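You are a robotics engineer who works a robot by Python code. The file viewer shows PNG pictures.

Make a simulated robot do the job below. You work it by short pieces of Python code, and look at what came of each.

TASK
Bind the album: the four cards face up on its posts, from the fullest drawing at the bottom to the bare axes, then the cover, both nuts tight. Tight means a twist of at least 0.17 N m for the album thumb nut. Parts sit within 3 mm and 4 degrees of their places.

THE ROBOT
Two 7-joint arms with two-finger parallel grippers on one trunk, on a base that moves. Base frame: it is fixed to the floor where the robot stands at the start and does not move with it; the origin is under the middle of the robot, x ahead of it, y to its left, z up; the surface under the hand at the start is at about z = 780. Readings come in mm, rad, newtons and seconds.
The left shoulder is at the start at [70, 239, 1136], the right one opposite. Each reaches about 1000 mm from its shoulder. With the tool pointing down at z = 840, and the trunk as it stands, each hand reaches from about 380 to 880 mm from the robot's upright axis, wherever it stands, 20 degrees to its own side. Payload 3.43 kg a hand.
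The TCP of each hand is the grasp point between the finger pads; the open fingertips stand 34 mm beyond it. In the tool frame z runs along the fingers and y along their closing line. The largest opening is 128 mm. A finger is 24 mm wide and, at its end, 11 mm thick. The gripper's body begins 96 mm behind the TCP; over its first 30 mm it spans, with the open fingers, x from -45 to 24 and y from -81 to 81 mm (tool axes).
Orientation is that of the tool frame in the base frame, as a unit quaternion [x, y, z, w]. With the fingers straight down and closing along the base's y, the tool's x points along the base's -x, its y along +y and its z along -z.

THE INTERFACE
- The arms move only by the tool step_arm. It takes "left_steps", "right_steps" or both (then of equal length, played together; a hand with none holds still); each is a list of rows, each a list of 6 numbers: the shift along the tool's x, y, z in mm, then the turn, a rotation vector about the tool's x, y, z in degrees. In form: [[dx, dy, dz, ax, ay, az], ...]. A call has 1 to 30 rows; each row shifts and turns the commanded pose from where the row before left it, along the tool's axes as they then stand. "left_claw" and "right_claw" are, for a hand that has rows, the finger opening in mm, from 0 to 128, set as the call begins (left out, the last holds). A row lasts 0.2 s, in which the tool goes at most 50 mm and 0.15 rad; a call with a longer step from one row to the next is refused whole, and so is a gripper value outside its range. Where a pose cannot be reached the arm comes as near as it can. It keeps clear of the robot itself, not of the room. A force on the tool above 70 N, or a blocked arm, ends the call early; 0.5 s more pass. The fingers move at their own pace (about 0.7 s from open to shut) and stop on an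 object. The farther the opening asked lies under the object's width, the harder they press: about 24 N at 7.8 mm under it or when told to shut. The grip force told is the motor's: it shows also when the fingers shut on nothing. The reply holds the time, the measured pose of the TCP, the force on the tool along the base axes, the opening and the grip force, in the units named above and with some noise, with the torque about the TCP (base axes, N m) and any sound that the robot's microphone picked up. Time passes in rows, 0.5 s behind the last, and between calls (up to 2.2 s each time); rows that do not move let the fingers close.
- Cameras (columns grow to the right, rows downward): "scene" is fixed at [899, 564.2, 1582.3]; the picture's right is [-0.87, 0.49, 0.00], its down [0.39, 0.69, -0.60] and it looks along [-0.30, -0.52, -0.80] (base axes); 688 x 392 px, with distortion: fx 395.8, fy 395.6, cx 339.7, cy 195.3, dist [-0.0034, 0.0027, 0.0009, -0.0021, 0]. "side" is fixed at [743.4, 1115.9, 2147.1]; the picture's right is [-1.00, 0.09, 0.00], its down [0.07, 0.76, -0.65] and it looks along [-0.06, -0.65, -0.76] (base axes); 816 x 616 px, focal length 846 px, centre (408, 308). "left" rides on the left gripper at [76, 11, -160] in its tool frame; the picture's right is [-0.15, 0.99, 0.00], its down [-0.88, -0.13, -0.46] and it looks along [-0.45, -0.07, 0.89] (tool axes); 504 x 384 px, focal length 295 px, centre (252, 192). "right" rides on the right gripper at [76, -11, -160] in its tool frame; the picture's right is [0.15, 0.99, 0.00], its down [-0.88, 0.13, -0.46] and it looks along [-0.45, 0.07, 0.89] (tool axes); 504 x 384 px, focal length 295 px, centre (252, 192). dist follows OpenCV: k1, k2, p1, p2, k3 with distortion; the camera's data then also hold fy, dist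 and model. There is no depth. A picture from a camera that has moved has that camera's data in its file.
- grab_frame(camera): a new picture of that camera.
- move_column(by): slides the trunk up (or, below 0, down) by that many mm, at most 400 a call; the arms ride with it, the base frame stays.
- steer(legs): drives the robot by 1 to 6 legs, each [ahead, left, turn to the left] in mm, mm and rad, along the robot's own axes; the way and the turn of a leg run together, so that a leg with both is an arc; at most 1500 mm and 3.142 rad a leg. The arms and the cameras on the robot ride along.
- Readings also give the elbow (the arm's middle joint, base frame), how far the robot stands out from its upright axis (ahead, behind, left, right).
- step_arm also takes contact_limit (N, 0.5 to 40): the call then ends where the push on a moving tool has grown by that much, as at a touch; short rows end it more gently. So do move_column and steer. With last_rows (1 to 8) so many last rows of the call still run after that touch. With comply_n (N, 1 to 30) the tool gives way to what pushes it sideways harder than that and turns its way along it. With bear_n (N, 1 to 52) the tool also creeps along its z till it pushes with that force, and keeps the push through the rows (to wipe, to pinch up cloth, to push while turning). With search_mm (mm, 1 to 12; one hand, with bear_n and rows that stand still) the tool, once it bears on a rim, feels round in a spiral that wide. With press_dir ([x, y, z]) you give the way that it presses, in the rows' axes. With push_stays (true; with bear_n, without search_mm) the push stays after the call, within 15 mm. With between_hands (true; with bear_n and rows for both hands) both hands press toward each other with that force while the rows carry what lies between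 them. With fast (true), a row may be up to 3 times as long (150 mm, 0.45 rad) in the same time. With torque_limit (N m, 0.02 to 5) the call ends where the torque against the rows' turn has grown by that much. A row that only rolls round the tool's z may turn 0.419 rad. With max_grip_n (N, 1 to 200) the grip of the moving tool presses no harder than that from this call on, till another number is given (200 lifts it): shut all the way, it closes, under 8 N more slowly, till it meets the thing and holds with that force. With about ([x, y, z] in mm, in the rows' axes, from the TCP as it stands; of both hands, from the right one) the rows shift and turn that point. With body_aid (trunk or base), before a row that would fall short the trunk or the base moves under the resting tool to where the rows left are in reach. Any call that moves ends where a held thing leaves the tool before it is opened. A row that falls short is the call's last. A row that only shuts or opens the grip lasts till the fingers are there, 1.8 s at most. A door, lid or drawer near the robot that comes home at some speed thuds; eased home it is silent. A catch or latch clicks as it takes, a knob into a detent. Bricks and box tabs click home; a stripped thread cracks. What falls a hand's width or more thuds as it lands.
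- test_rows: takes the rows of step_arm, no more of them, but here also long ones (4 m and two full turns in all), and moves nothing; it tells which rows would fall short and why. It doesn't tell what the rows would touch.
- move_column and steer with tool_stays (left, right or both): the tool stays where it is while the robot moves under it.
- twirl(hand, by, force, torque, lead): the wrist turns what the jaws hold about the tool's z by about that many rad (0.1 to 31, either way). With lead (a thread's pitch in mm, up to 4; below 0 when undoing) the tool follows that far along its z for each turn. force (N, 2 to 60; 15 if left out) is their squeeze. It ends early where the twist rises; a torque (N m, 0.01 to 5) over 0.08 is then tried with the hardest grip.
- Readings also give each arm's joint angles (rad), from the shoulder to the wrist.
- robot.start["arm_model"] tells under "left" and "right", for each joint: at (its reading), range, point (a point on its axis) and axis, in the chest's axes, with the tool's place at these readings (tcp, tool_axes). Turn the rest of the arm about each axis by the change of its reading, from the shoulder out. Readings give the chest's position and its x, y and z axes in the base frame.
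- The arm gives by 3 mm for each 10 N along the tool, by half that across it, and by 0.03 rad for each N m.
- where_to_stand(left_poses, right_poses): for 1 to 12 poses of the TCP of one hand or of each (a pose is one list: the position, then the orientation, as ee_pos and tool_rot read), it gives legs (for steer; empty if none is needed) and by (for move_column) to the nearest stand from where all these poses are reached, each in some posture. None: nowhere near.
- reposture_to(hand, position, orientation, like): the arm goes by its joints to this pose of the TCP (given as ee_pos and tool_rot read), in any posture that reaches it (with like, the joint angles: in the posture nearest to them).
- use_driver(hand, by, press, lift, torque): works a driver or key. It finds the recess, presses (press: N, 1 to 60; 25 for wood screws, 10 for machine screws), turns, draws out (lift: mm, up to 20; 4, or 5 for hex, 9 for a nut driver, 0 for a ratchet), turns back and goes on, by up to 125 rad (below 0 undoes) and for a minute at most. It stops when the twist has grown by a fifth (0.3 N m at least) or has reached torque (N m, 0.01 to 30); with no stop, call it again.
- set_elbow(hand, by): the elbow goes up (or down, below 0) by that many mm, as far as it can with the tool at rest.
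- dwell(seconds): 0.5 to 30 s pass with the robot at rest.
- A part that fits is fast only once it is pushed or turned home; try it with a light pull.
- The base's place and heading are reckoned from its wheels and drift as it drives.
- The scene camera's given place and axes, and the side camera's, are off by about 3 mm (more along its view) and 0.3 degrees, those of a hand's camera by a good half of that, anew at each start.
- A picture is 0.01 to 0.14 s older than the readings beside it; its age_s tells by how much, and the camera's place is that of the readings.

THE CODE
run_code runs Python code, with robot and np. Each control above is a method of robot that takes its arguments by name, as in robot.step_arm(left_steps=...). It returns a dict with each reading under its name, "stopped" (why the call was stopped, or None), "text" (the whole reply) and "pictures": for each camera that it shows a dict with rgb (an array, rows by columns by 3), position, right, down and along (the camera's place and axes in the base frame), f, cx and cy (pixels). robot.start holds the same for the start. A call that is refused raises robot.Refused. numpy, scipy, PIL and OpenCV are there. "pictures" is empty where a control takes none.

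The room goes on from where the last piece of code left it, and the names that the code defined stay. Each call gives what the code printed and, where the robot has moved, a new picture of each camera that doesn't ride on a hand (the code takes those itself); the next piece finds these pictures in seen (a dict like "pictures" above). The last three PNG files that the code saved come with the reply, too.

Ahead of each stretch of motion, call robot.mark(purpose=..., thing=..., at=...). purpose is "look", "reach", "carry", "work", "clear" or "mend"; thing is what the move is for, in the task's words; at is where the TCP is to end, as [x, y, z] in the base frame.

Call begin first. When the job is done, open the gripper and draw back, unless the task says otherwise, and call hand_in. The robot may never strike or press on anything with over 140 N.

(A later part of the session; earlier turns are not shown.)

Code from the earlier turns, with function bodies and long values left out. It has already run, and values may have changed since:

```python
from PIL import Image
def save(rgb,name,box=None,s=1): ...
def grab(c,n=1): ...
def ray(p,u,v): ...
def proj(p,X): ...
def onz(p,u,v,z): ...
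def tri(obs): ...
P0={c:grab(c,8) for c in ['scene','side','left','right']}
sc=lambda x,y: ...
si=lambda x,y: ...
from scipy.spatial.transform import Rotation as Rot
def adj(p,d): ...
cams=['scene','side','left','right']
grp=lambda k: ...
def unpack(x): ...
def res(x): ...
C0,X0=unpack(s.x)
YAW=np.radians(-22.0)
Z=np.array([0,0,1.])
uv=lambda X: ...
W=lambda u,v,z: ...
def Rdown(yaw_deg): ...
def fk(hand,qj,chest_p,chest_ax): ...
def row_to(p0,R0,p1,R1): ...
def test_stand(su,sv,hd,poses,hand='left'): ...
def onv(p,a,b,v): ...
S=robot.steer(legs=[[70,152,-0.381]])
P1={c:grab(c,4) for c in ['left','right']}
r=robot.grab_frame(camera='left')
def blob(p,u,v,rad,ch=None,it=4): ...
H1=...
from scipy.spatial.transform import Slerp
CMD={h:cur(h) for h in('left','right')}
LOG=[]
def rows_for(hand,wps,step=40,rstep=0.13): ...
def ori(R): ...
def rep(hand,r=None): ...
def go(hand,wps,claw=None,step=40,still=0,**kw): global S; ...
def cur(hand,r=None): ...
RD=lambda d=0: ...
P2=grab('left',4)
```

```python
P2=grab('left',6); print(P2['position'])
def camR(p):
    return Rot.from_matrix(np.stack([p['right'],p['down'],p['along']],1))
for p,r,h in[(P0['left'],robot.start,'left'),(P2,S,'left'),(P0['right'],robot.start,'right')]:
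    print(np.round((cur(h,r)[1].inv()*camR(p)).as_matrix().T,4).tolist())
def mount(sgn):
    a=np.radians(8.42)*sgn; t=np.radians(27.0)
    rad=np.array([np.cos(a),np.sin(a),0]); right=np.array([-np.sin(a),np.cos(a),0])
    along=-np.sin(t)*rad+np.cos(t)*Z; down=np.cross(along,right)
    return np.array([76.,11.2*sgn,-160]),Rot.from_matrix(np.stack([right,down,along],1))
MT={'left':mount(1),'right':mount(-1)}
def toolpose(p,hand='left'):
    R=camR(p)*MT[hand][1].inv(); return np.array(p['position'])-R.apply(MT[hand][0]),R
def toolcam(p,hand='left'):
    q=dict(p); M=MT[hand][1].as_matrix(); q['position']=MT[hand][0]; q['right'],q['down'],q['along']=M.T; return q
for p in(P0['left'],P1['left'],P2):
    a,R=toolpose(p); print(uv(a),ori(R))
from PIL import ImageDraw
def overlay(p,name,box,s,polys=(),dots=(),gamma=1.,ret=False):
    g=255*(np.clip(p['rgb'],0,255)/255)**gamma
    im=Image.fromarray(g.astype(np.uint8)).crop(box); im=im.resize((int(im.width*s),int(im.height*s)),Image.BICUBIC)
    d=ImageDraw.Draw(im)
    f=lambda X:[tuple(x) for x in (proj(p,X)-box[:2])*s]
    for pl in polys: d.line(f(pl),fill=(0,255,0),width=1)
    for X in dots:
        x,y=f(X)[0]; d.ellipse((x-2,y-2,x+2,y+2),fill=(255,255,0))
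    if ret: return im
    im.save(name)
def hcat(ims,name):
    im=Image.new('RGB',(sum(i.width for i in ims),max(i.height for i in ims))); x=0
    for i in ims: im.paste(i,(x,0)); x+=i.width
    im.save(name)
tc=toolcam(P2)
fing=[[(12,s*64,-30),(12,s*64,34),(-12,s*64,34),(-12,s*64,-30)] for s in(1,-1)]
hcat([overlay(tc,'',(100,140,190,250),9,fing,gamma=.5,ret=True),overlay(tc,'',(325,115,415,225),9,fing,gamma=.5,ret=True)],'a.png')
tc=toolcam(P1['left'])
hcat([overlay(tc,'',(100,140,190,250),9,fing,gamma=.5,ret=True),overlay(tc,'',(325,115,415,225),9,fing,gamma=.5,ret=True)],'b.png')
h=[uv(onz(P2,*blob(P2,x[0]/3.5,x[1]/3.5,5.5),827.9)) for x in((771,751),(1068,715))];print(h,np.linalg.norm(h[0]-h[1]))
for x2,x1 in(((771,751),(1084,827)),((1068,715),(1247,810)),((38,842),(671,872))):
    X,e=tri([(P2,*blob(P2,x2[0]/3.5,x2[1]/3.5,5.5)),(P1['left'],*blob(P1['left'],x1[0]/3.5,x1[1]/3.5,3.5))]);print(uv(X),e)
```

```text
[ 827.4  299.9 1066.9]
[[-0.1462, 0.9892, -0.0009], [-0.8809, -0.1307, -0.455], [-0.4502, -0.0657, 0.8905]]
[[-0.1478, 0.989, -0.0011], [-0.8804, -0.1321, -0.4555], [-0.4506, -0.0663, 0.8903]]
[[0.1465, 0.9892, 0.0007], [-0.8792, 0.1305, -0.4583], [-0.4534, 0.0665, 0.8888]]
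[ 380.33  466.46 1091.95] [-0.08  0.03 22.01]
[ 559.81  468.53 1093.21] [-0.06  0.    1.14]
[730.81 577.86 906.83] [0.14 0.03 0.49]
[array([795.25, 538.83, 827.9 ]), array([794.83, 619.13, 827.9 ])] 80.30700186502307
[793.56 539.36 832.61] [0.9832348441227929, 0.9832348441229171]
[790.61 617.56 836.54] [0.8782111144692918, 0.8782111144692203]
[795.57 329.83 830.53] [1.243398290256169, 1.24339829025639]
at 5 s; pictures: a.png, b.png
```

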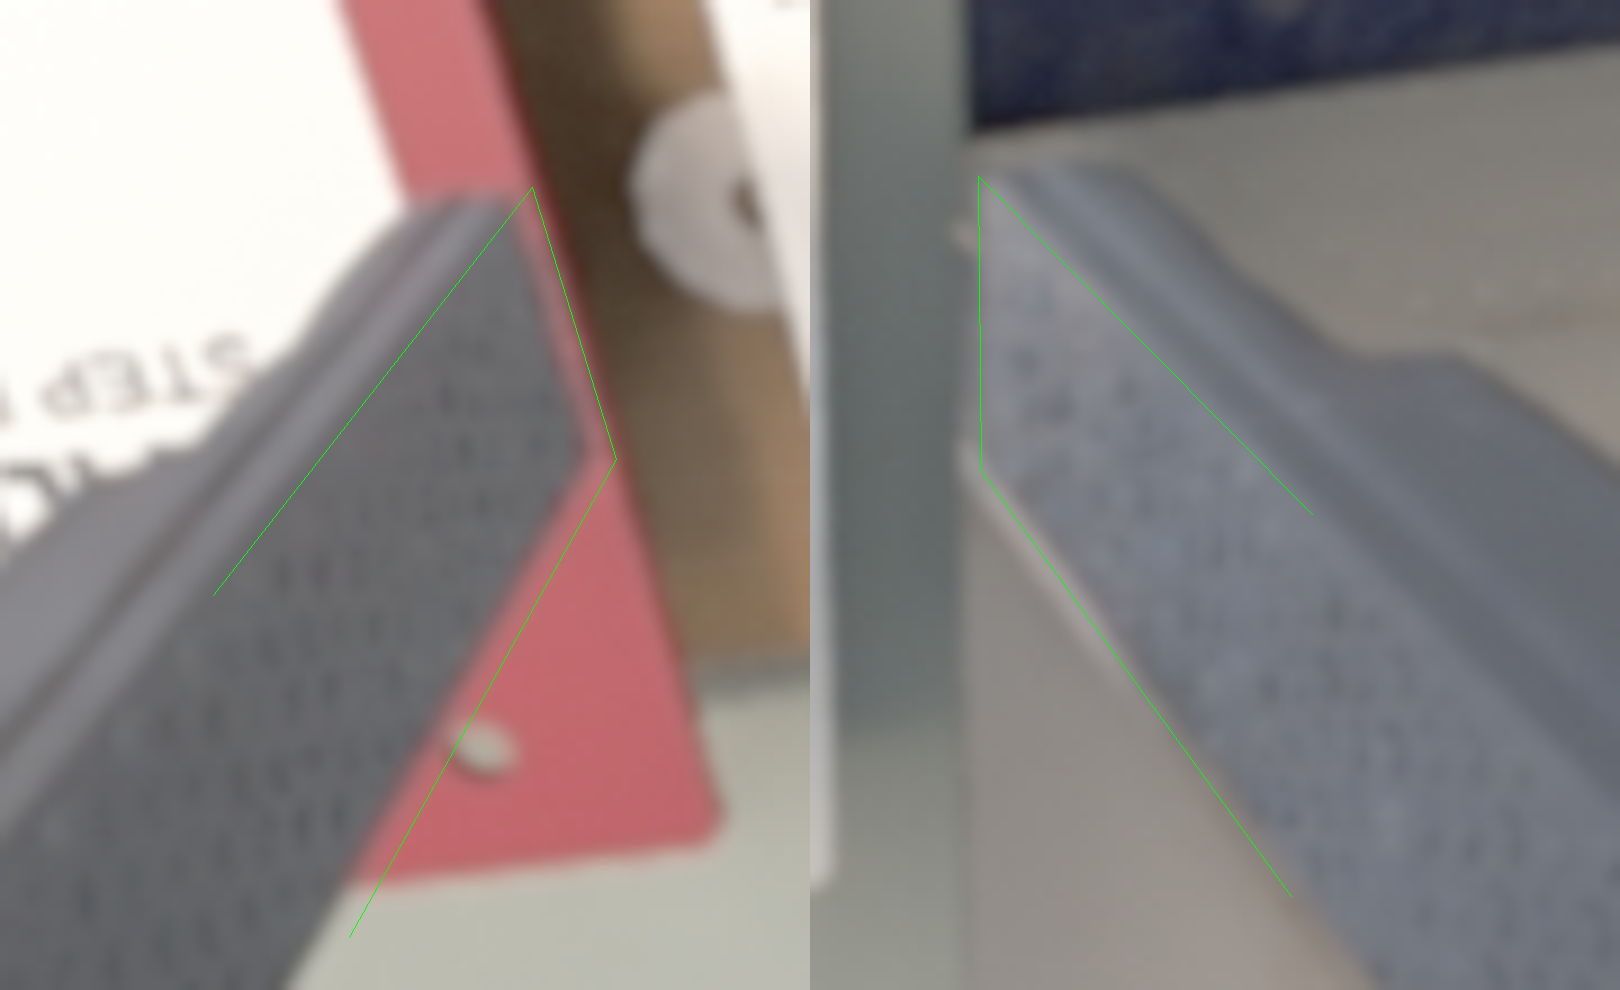

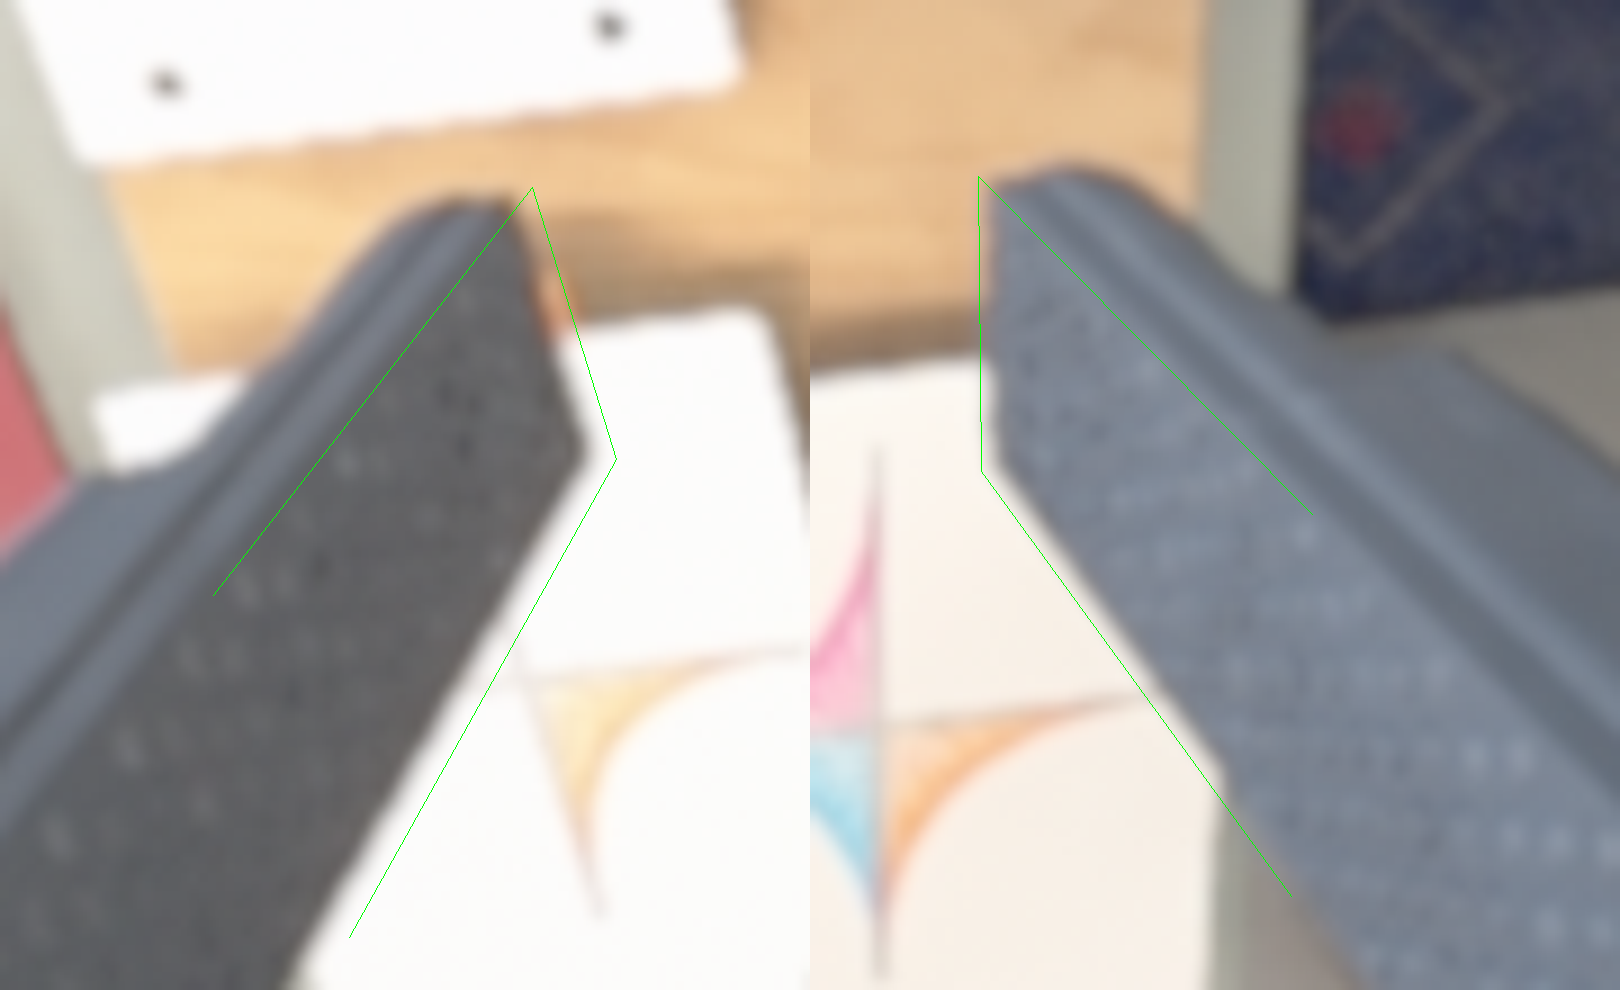

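```python
def rel(hand,du=0,dv=0,dz=0,rot=(0,0,0),step=None):
    p,R=CMD[hand]
    w=(p+W(du,dv,dz),Rot.from_rotvec(np.radians(W(*rot)))*R)
    return w if step is None else w+(step,)
go('left',[rel('left',5,1.6,-39,(-0.1,0,-0.2))],step=25)
P3=grab('left',4); a,R=toolpose(P3); print(uv(a),ori(R))
def holes_tool(p,guess,rad=6.5):
    tc=toolcam(p); px=[blob(p,*g,rad) for g in guess]
    h=[onz(tc,*x,34.) for x in px]; sc_=80/np.linalg.norm(h[0]-h[1])
    h=[MT['left'][0]+(x-MT['left'][0])*sc_ for x in h]
    d=h[1]-h[0]
    print('px',np.round(px,2).tolist(),'mid(tool)',(h[0]+h[1])/2,'yaw',round(np.degrees(np.arctan2(d[0],d[1])),2))
    return h,px
holes_tool(P2,[(771/3.5,751/3.5),(1068/3.5,715/3.5)],5.5)
holes_tool(P3,proj(P3,[W(795.2,538.8,827.9),W(794.8,619.1,827.9)]))
save(P3['rgb'],'a.png',(0,0,504,320),3.5)
```

```text
left t 6.3 uv [736.95 579.57 866.3 ] ori [0.   0.   0.57] F [-0.7  -0.93 -0.1 ] T [-0.01 -0.02  0.02] gap 127.9 grip 0.0 stop None []
[736.29 578.3  866.84] [-0.09 -0.17  0.45]
px [[220.39, 215.01], [305.38, 204.31]] mid(tool) [-63.74   0.41  77.97] yaw -0.11
px [[213.37, 235.46], [312.59, 223.06]] mid(tool) [-57.46  -0.14  36.64] yaw 0.13
at 6 s; pictures: scene, side, a.png
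```

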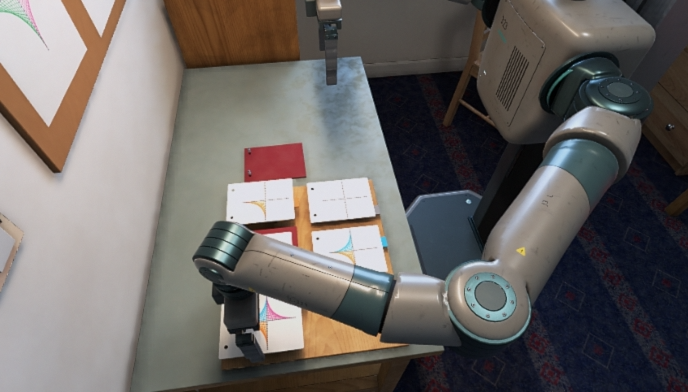

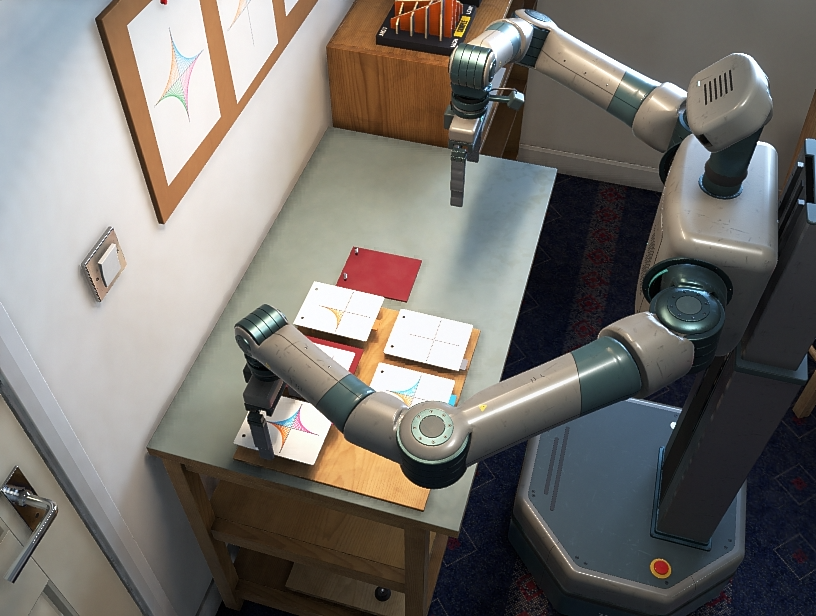

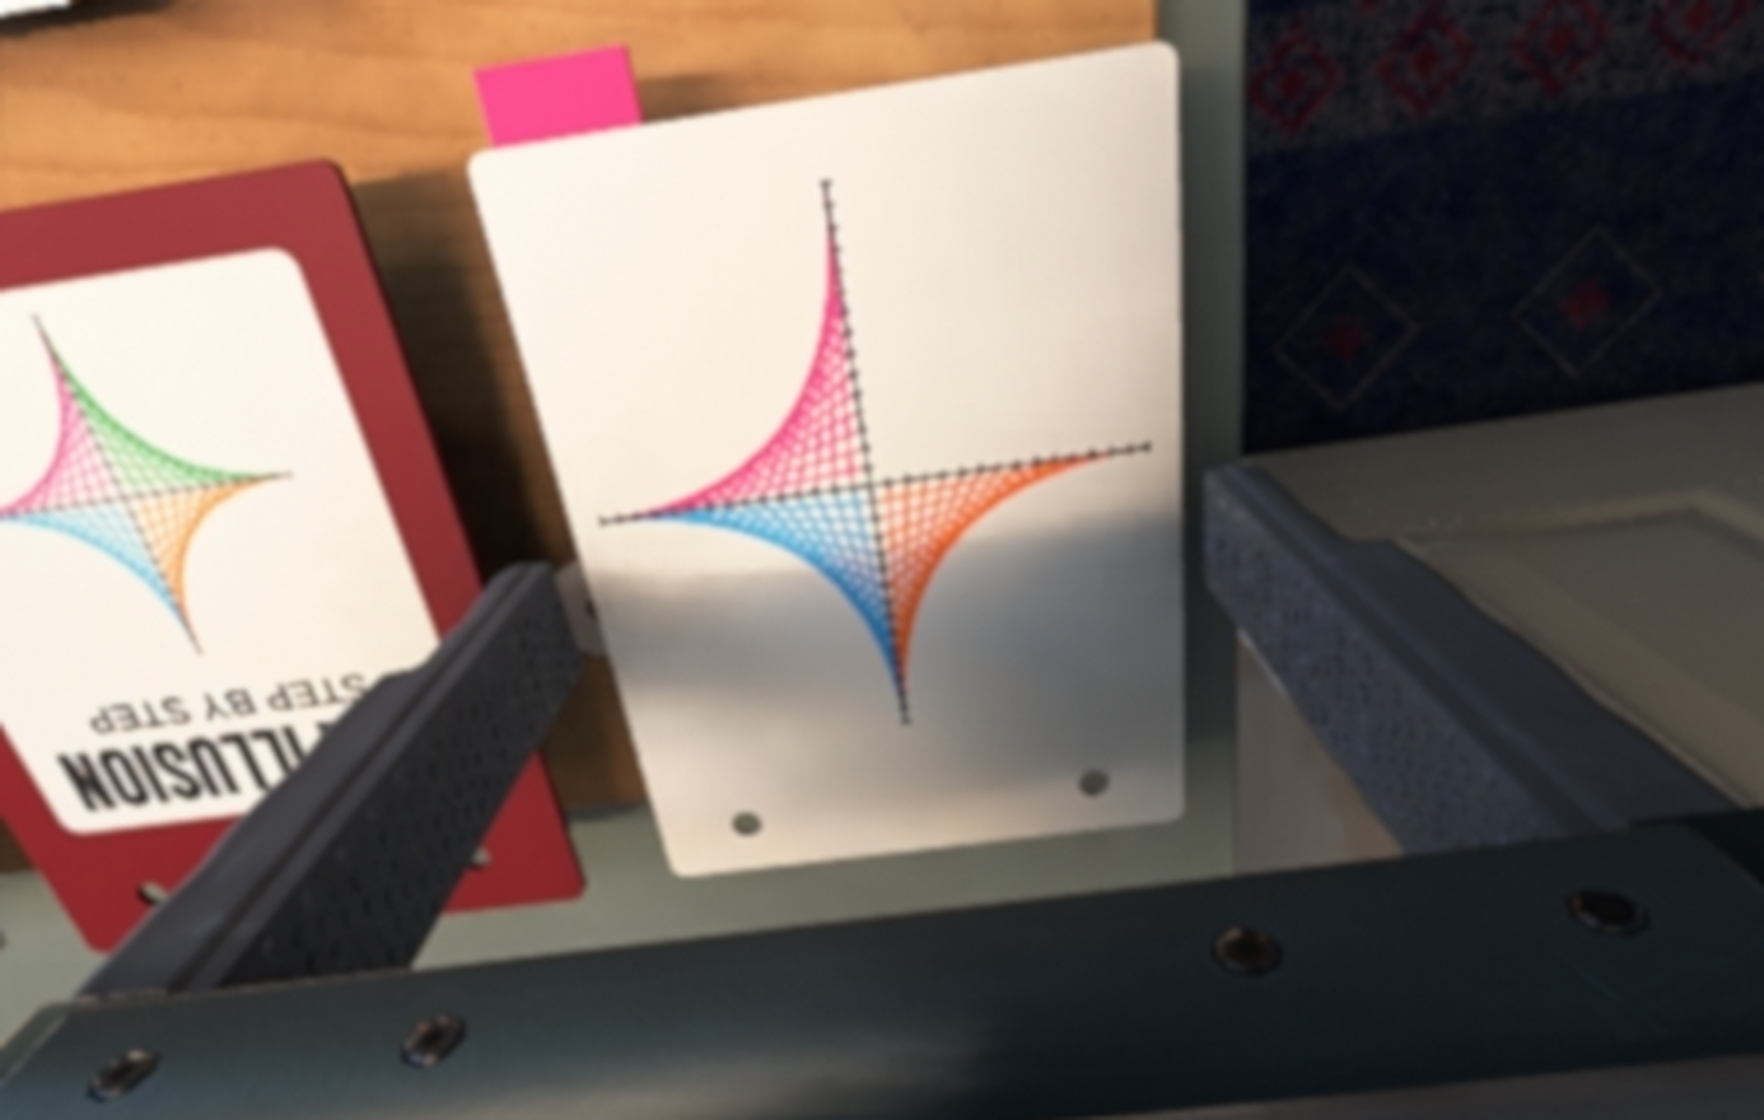

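```python
go('left',[rel('left',0,0.4,-11)],step=11)
P4=grab('left',3); a,R=toolpose(P4); print(uv(a),ori(R))
h,px=holes_tool(P4,proj(toolcam(P4),[(-57.5,-40,26),(-57.5,40,26)]))
go('left',[],claw=105,still=2,max_grip_n=14)
P5=grab('left',3); a,R=toolpose(P5); print(uv(a),ori(R))
h,px=holes_tool(P5,px)
save(P5['rgb'],'a.png',(0,0,504,320),3.5)
tc=toolcam(P5)
fing=[[(12,s*60,-30),(12,s*60,34),(-12,s*60,34),(-12,s*60,-30)] for s in(1,-1)]
hcat([overlay(tc,'',(100,140,190,250),9,fing,gamma=.6,ret=True),overlay(tc,'',(315,115,405,225),9,fing,gamma=.6,ret=True)],'b.png')
```

```text
left t 7.0 uv [737.68 578.57 856.1 ] ori [-0.04  0.23  0.44] F [ 0.15 -0.37  0.4 ] T [0.01 0.02 0.01] gap 127.9 grip 0.1 stop None []
[738.19 577.61 855.38] [-0.04 -0.05  0.37]
px [[212.14, 242.56], [315.56, 229.93]] mid(tool) [-56.91   0.24  26.29] yaw 0.04
left t 8.2 uv [737.99 580.74 856.  ] ori [-0.27  0.18 -0.01] F [-0.59 -0.13  0.2 ] T [-0.04 -0.01 -0.02] gap 119.4 grip 13.9 stop None []
[737.14 577.56 856.3 ] [-0.12  0.01  0.02]
px [[211.25, 243.43], [314.76, 230.08]] mid(tool) [-56.86  -0.45  25.69] yaw 0.52
at 8 s; pictures: scene, side, a.png, b.png
```

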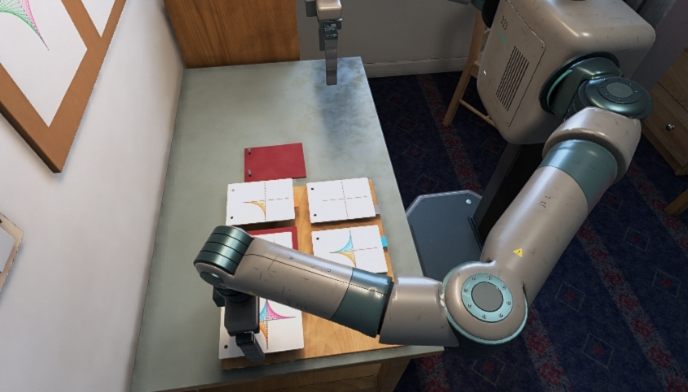

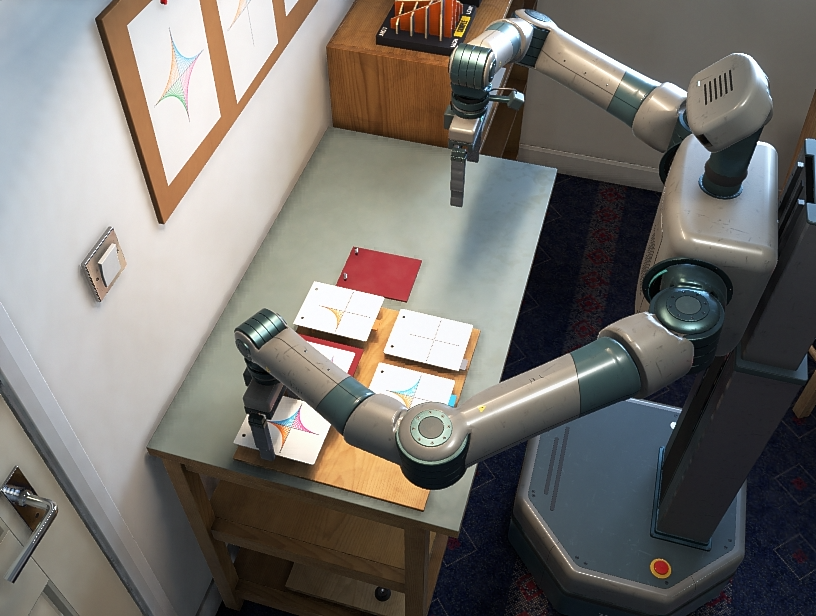

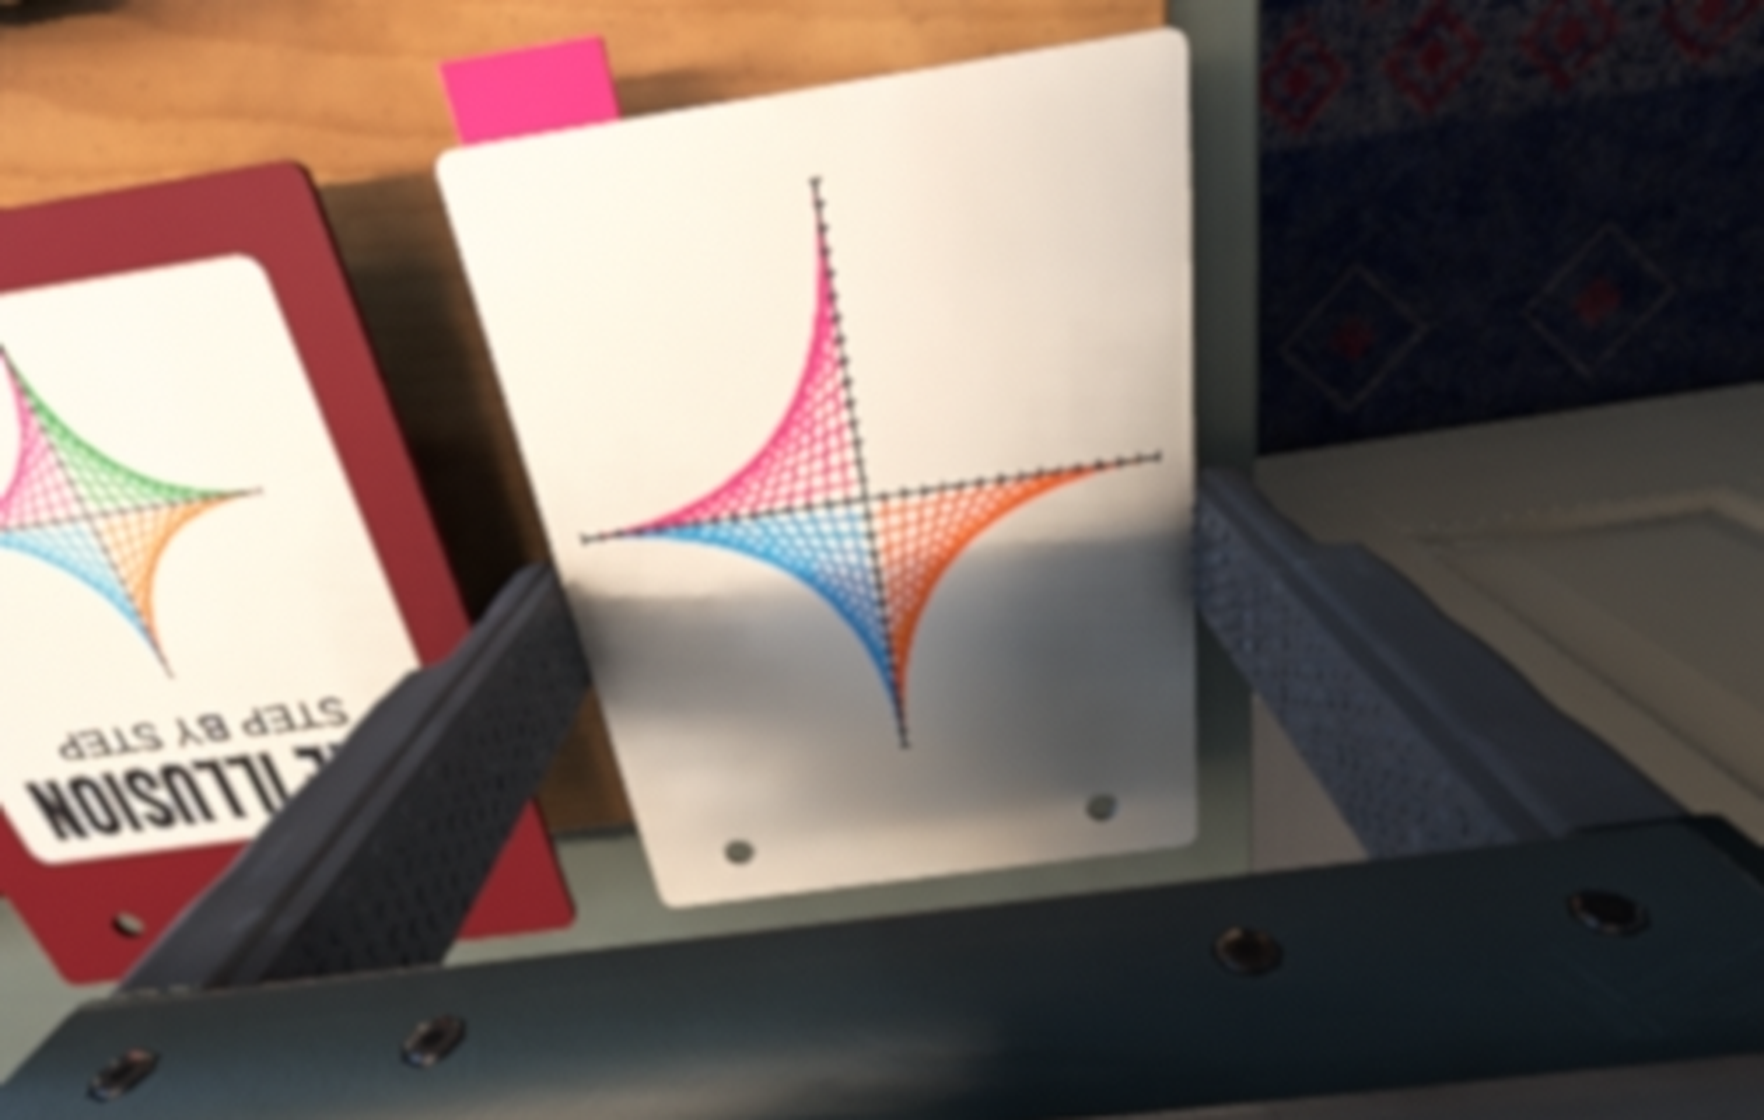

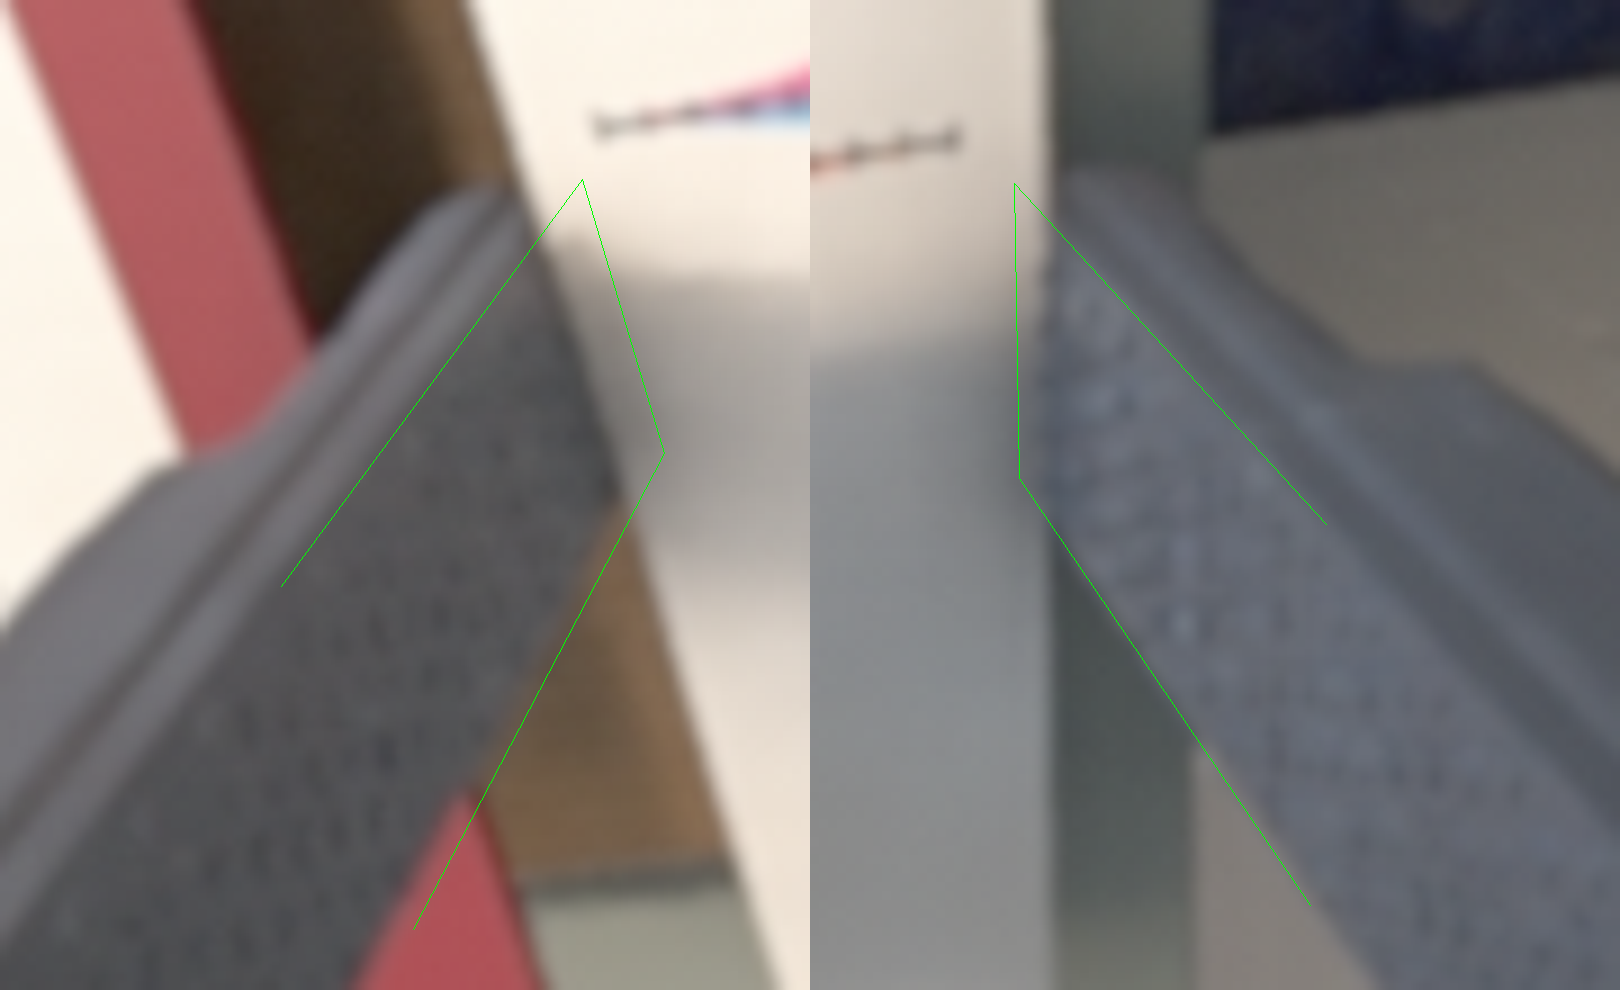

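```python
def simcam(p,pos,R,hand='left'):
    q=dict(p); M=(R*MT[hand][1]).as_matrix(); q['position']=pos+R.apply(MT[hand][0]); q['right'],q['down'],q['along']=M.T; return q
basepoly=[W(*a,783) for a in[(618,61),(615,187),(776,191),(779,65),(618,61)]]
posts=[[W(765,87,783),W(765,87,802)],[W(763,167,783),W(763,167,802)]]
ims=[overlay(simcam(P5,W(*a),RD(1.5)),'',(0,0,300,320),2,[basepoly]+posts,ret=True) for a in[(740,300,905),(745,285,890),(720,330,930)]]
hcat(ims,'a.png')
```

```text
at 8 s; pictures: a.png
```

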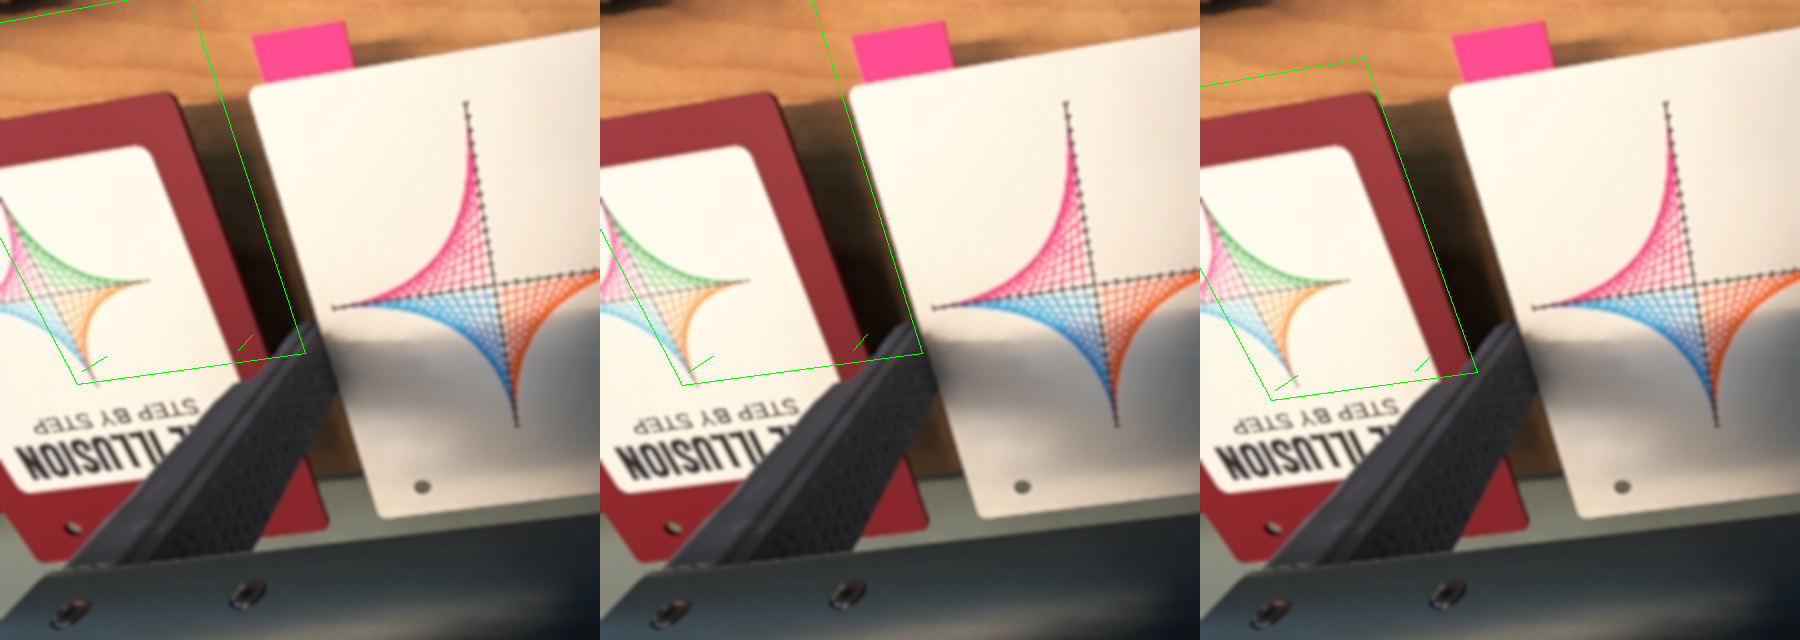

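```python
robot.mark(purpose="carry",thing="card with the fullest drawing",at=list(map(float,W(707,127,818))))
go('left',[rel('left',0,0,10,step=10),(W(740,576,882),RD(0),20),(W(741,550,890),RD(0.1),28),(W(746,292,889),RD(1.3),42)])
P6={c:grab(c,6) for c in cams}; a,R=toolpose(P6['left']); print(uv(a),ori(R))
h,px=holes_tool(P6['left'],px)
save(P6['left']['rgb'],'a.png',(0,0,504,320),3.5)
overlay(P6['left'],'b.png',(20,140,170,220),12,[basepoly]+posts)
hcat([overlay(P6['scene'],'',(205,260,325,380),8,ret=True),overlay(P6['side'],'',(225,370,355,490),8,ret=True)],'c.png')
```

```text
left t 11.0 uv [743.53 289.94 890.9 ] ori [-0.16  0.2   1.15] F [ 1.    0.73 -1.1 ] T [-0.02  0.    0.  ] gap 119.4 grip 13.7 stop None []
[744.42 289.82 890.48] [0.05 0.09 1.18]
px [[211.22, 243.56], [314.04, 230.41]] mid(tool) [-57.88  -0.83  26.87] yaw 0.44
at 11 s; pictures: scene, side, a.png, b.png, c.png
```

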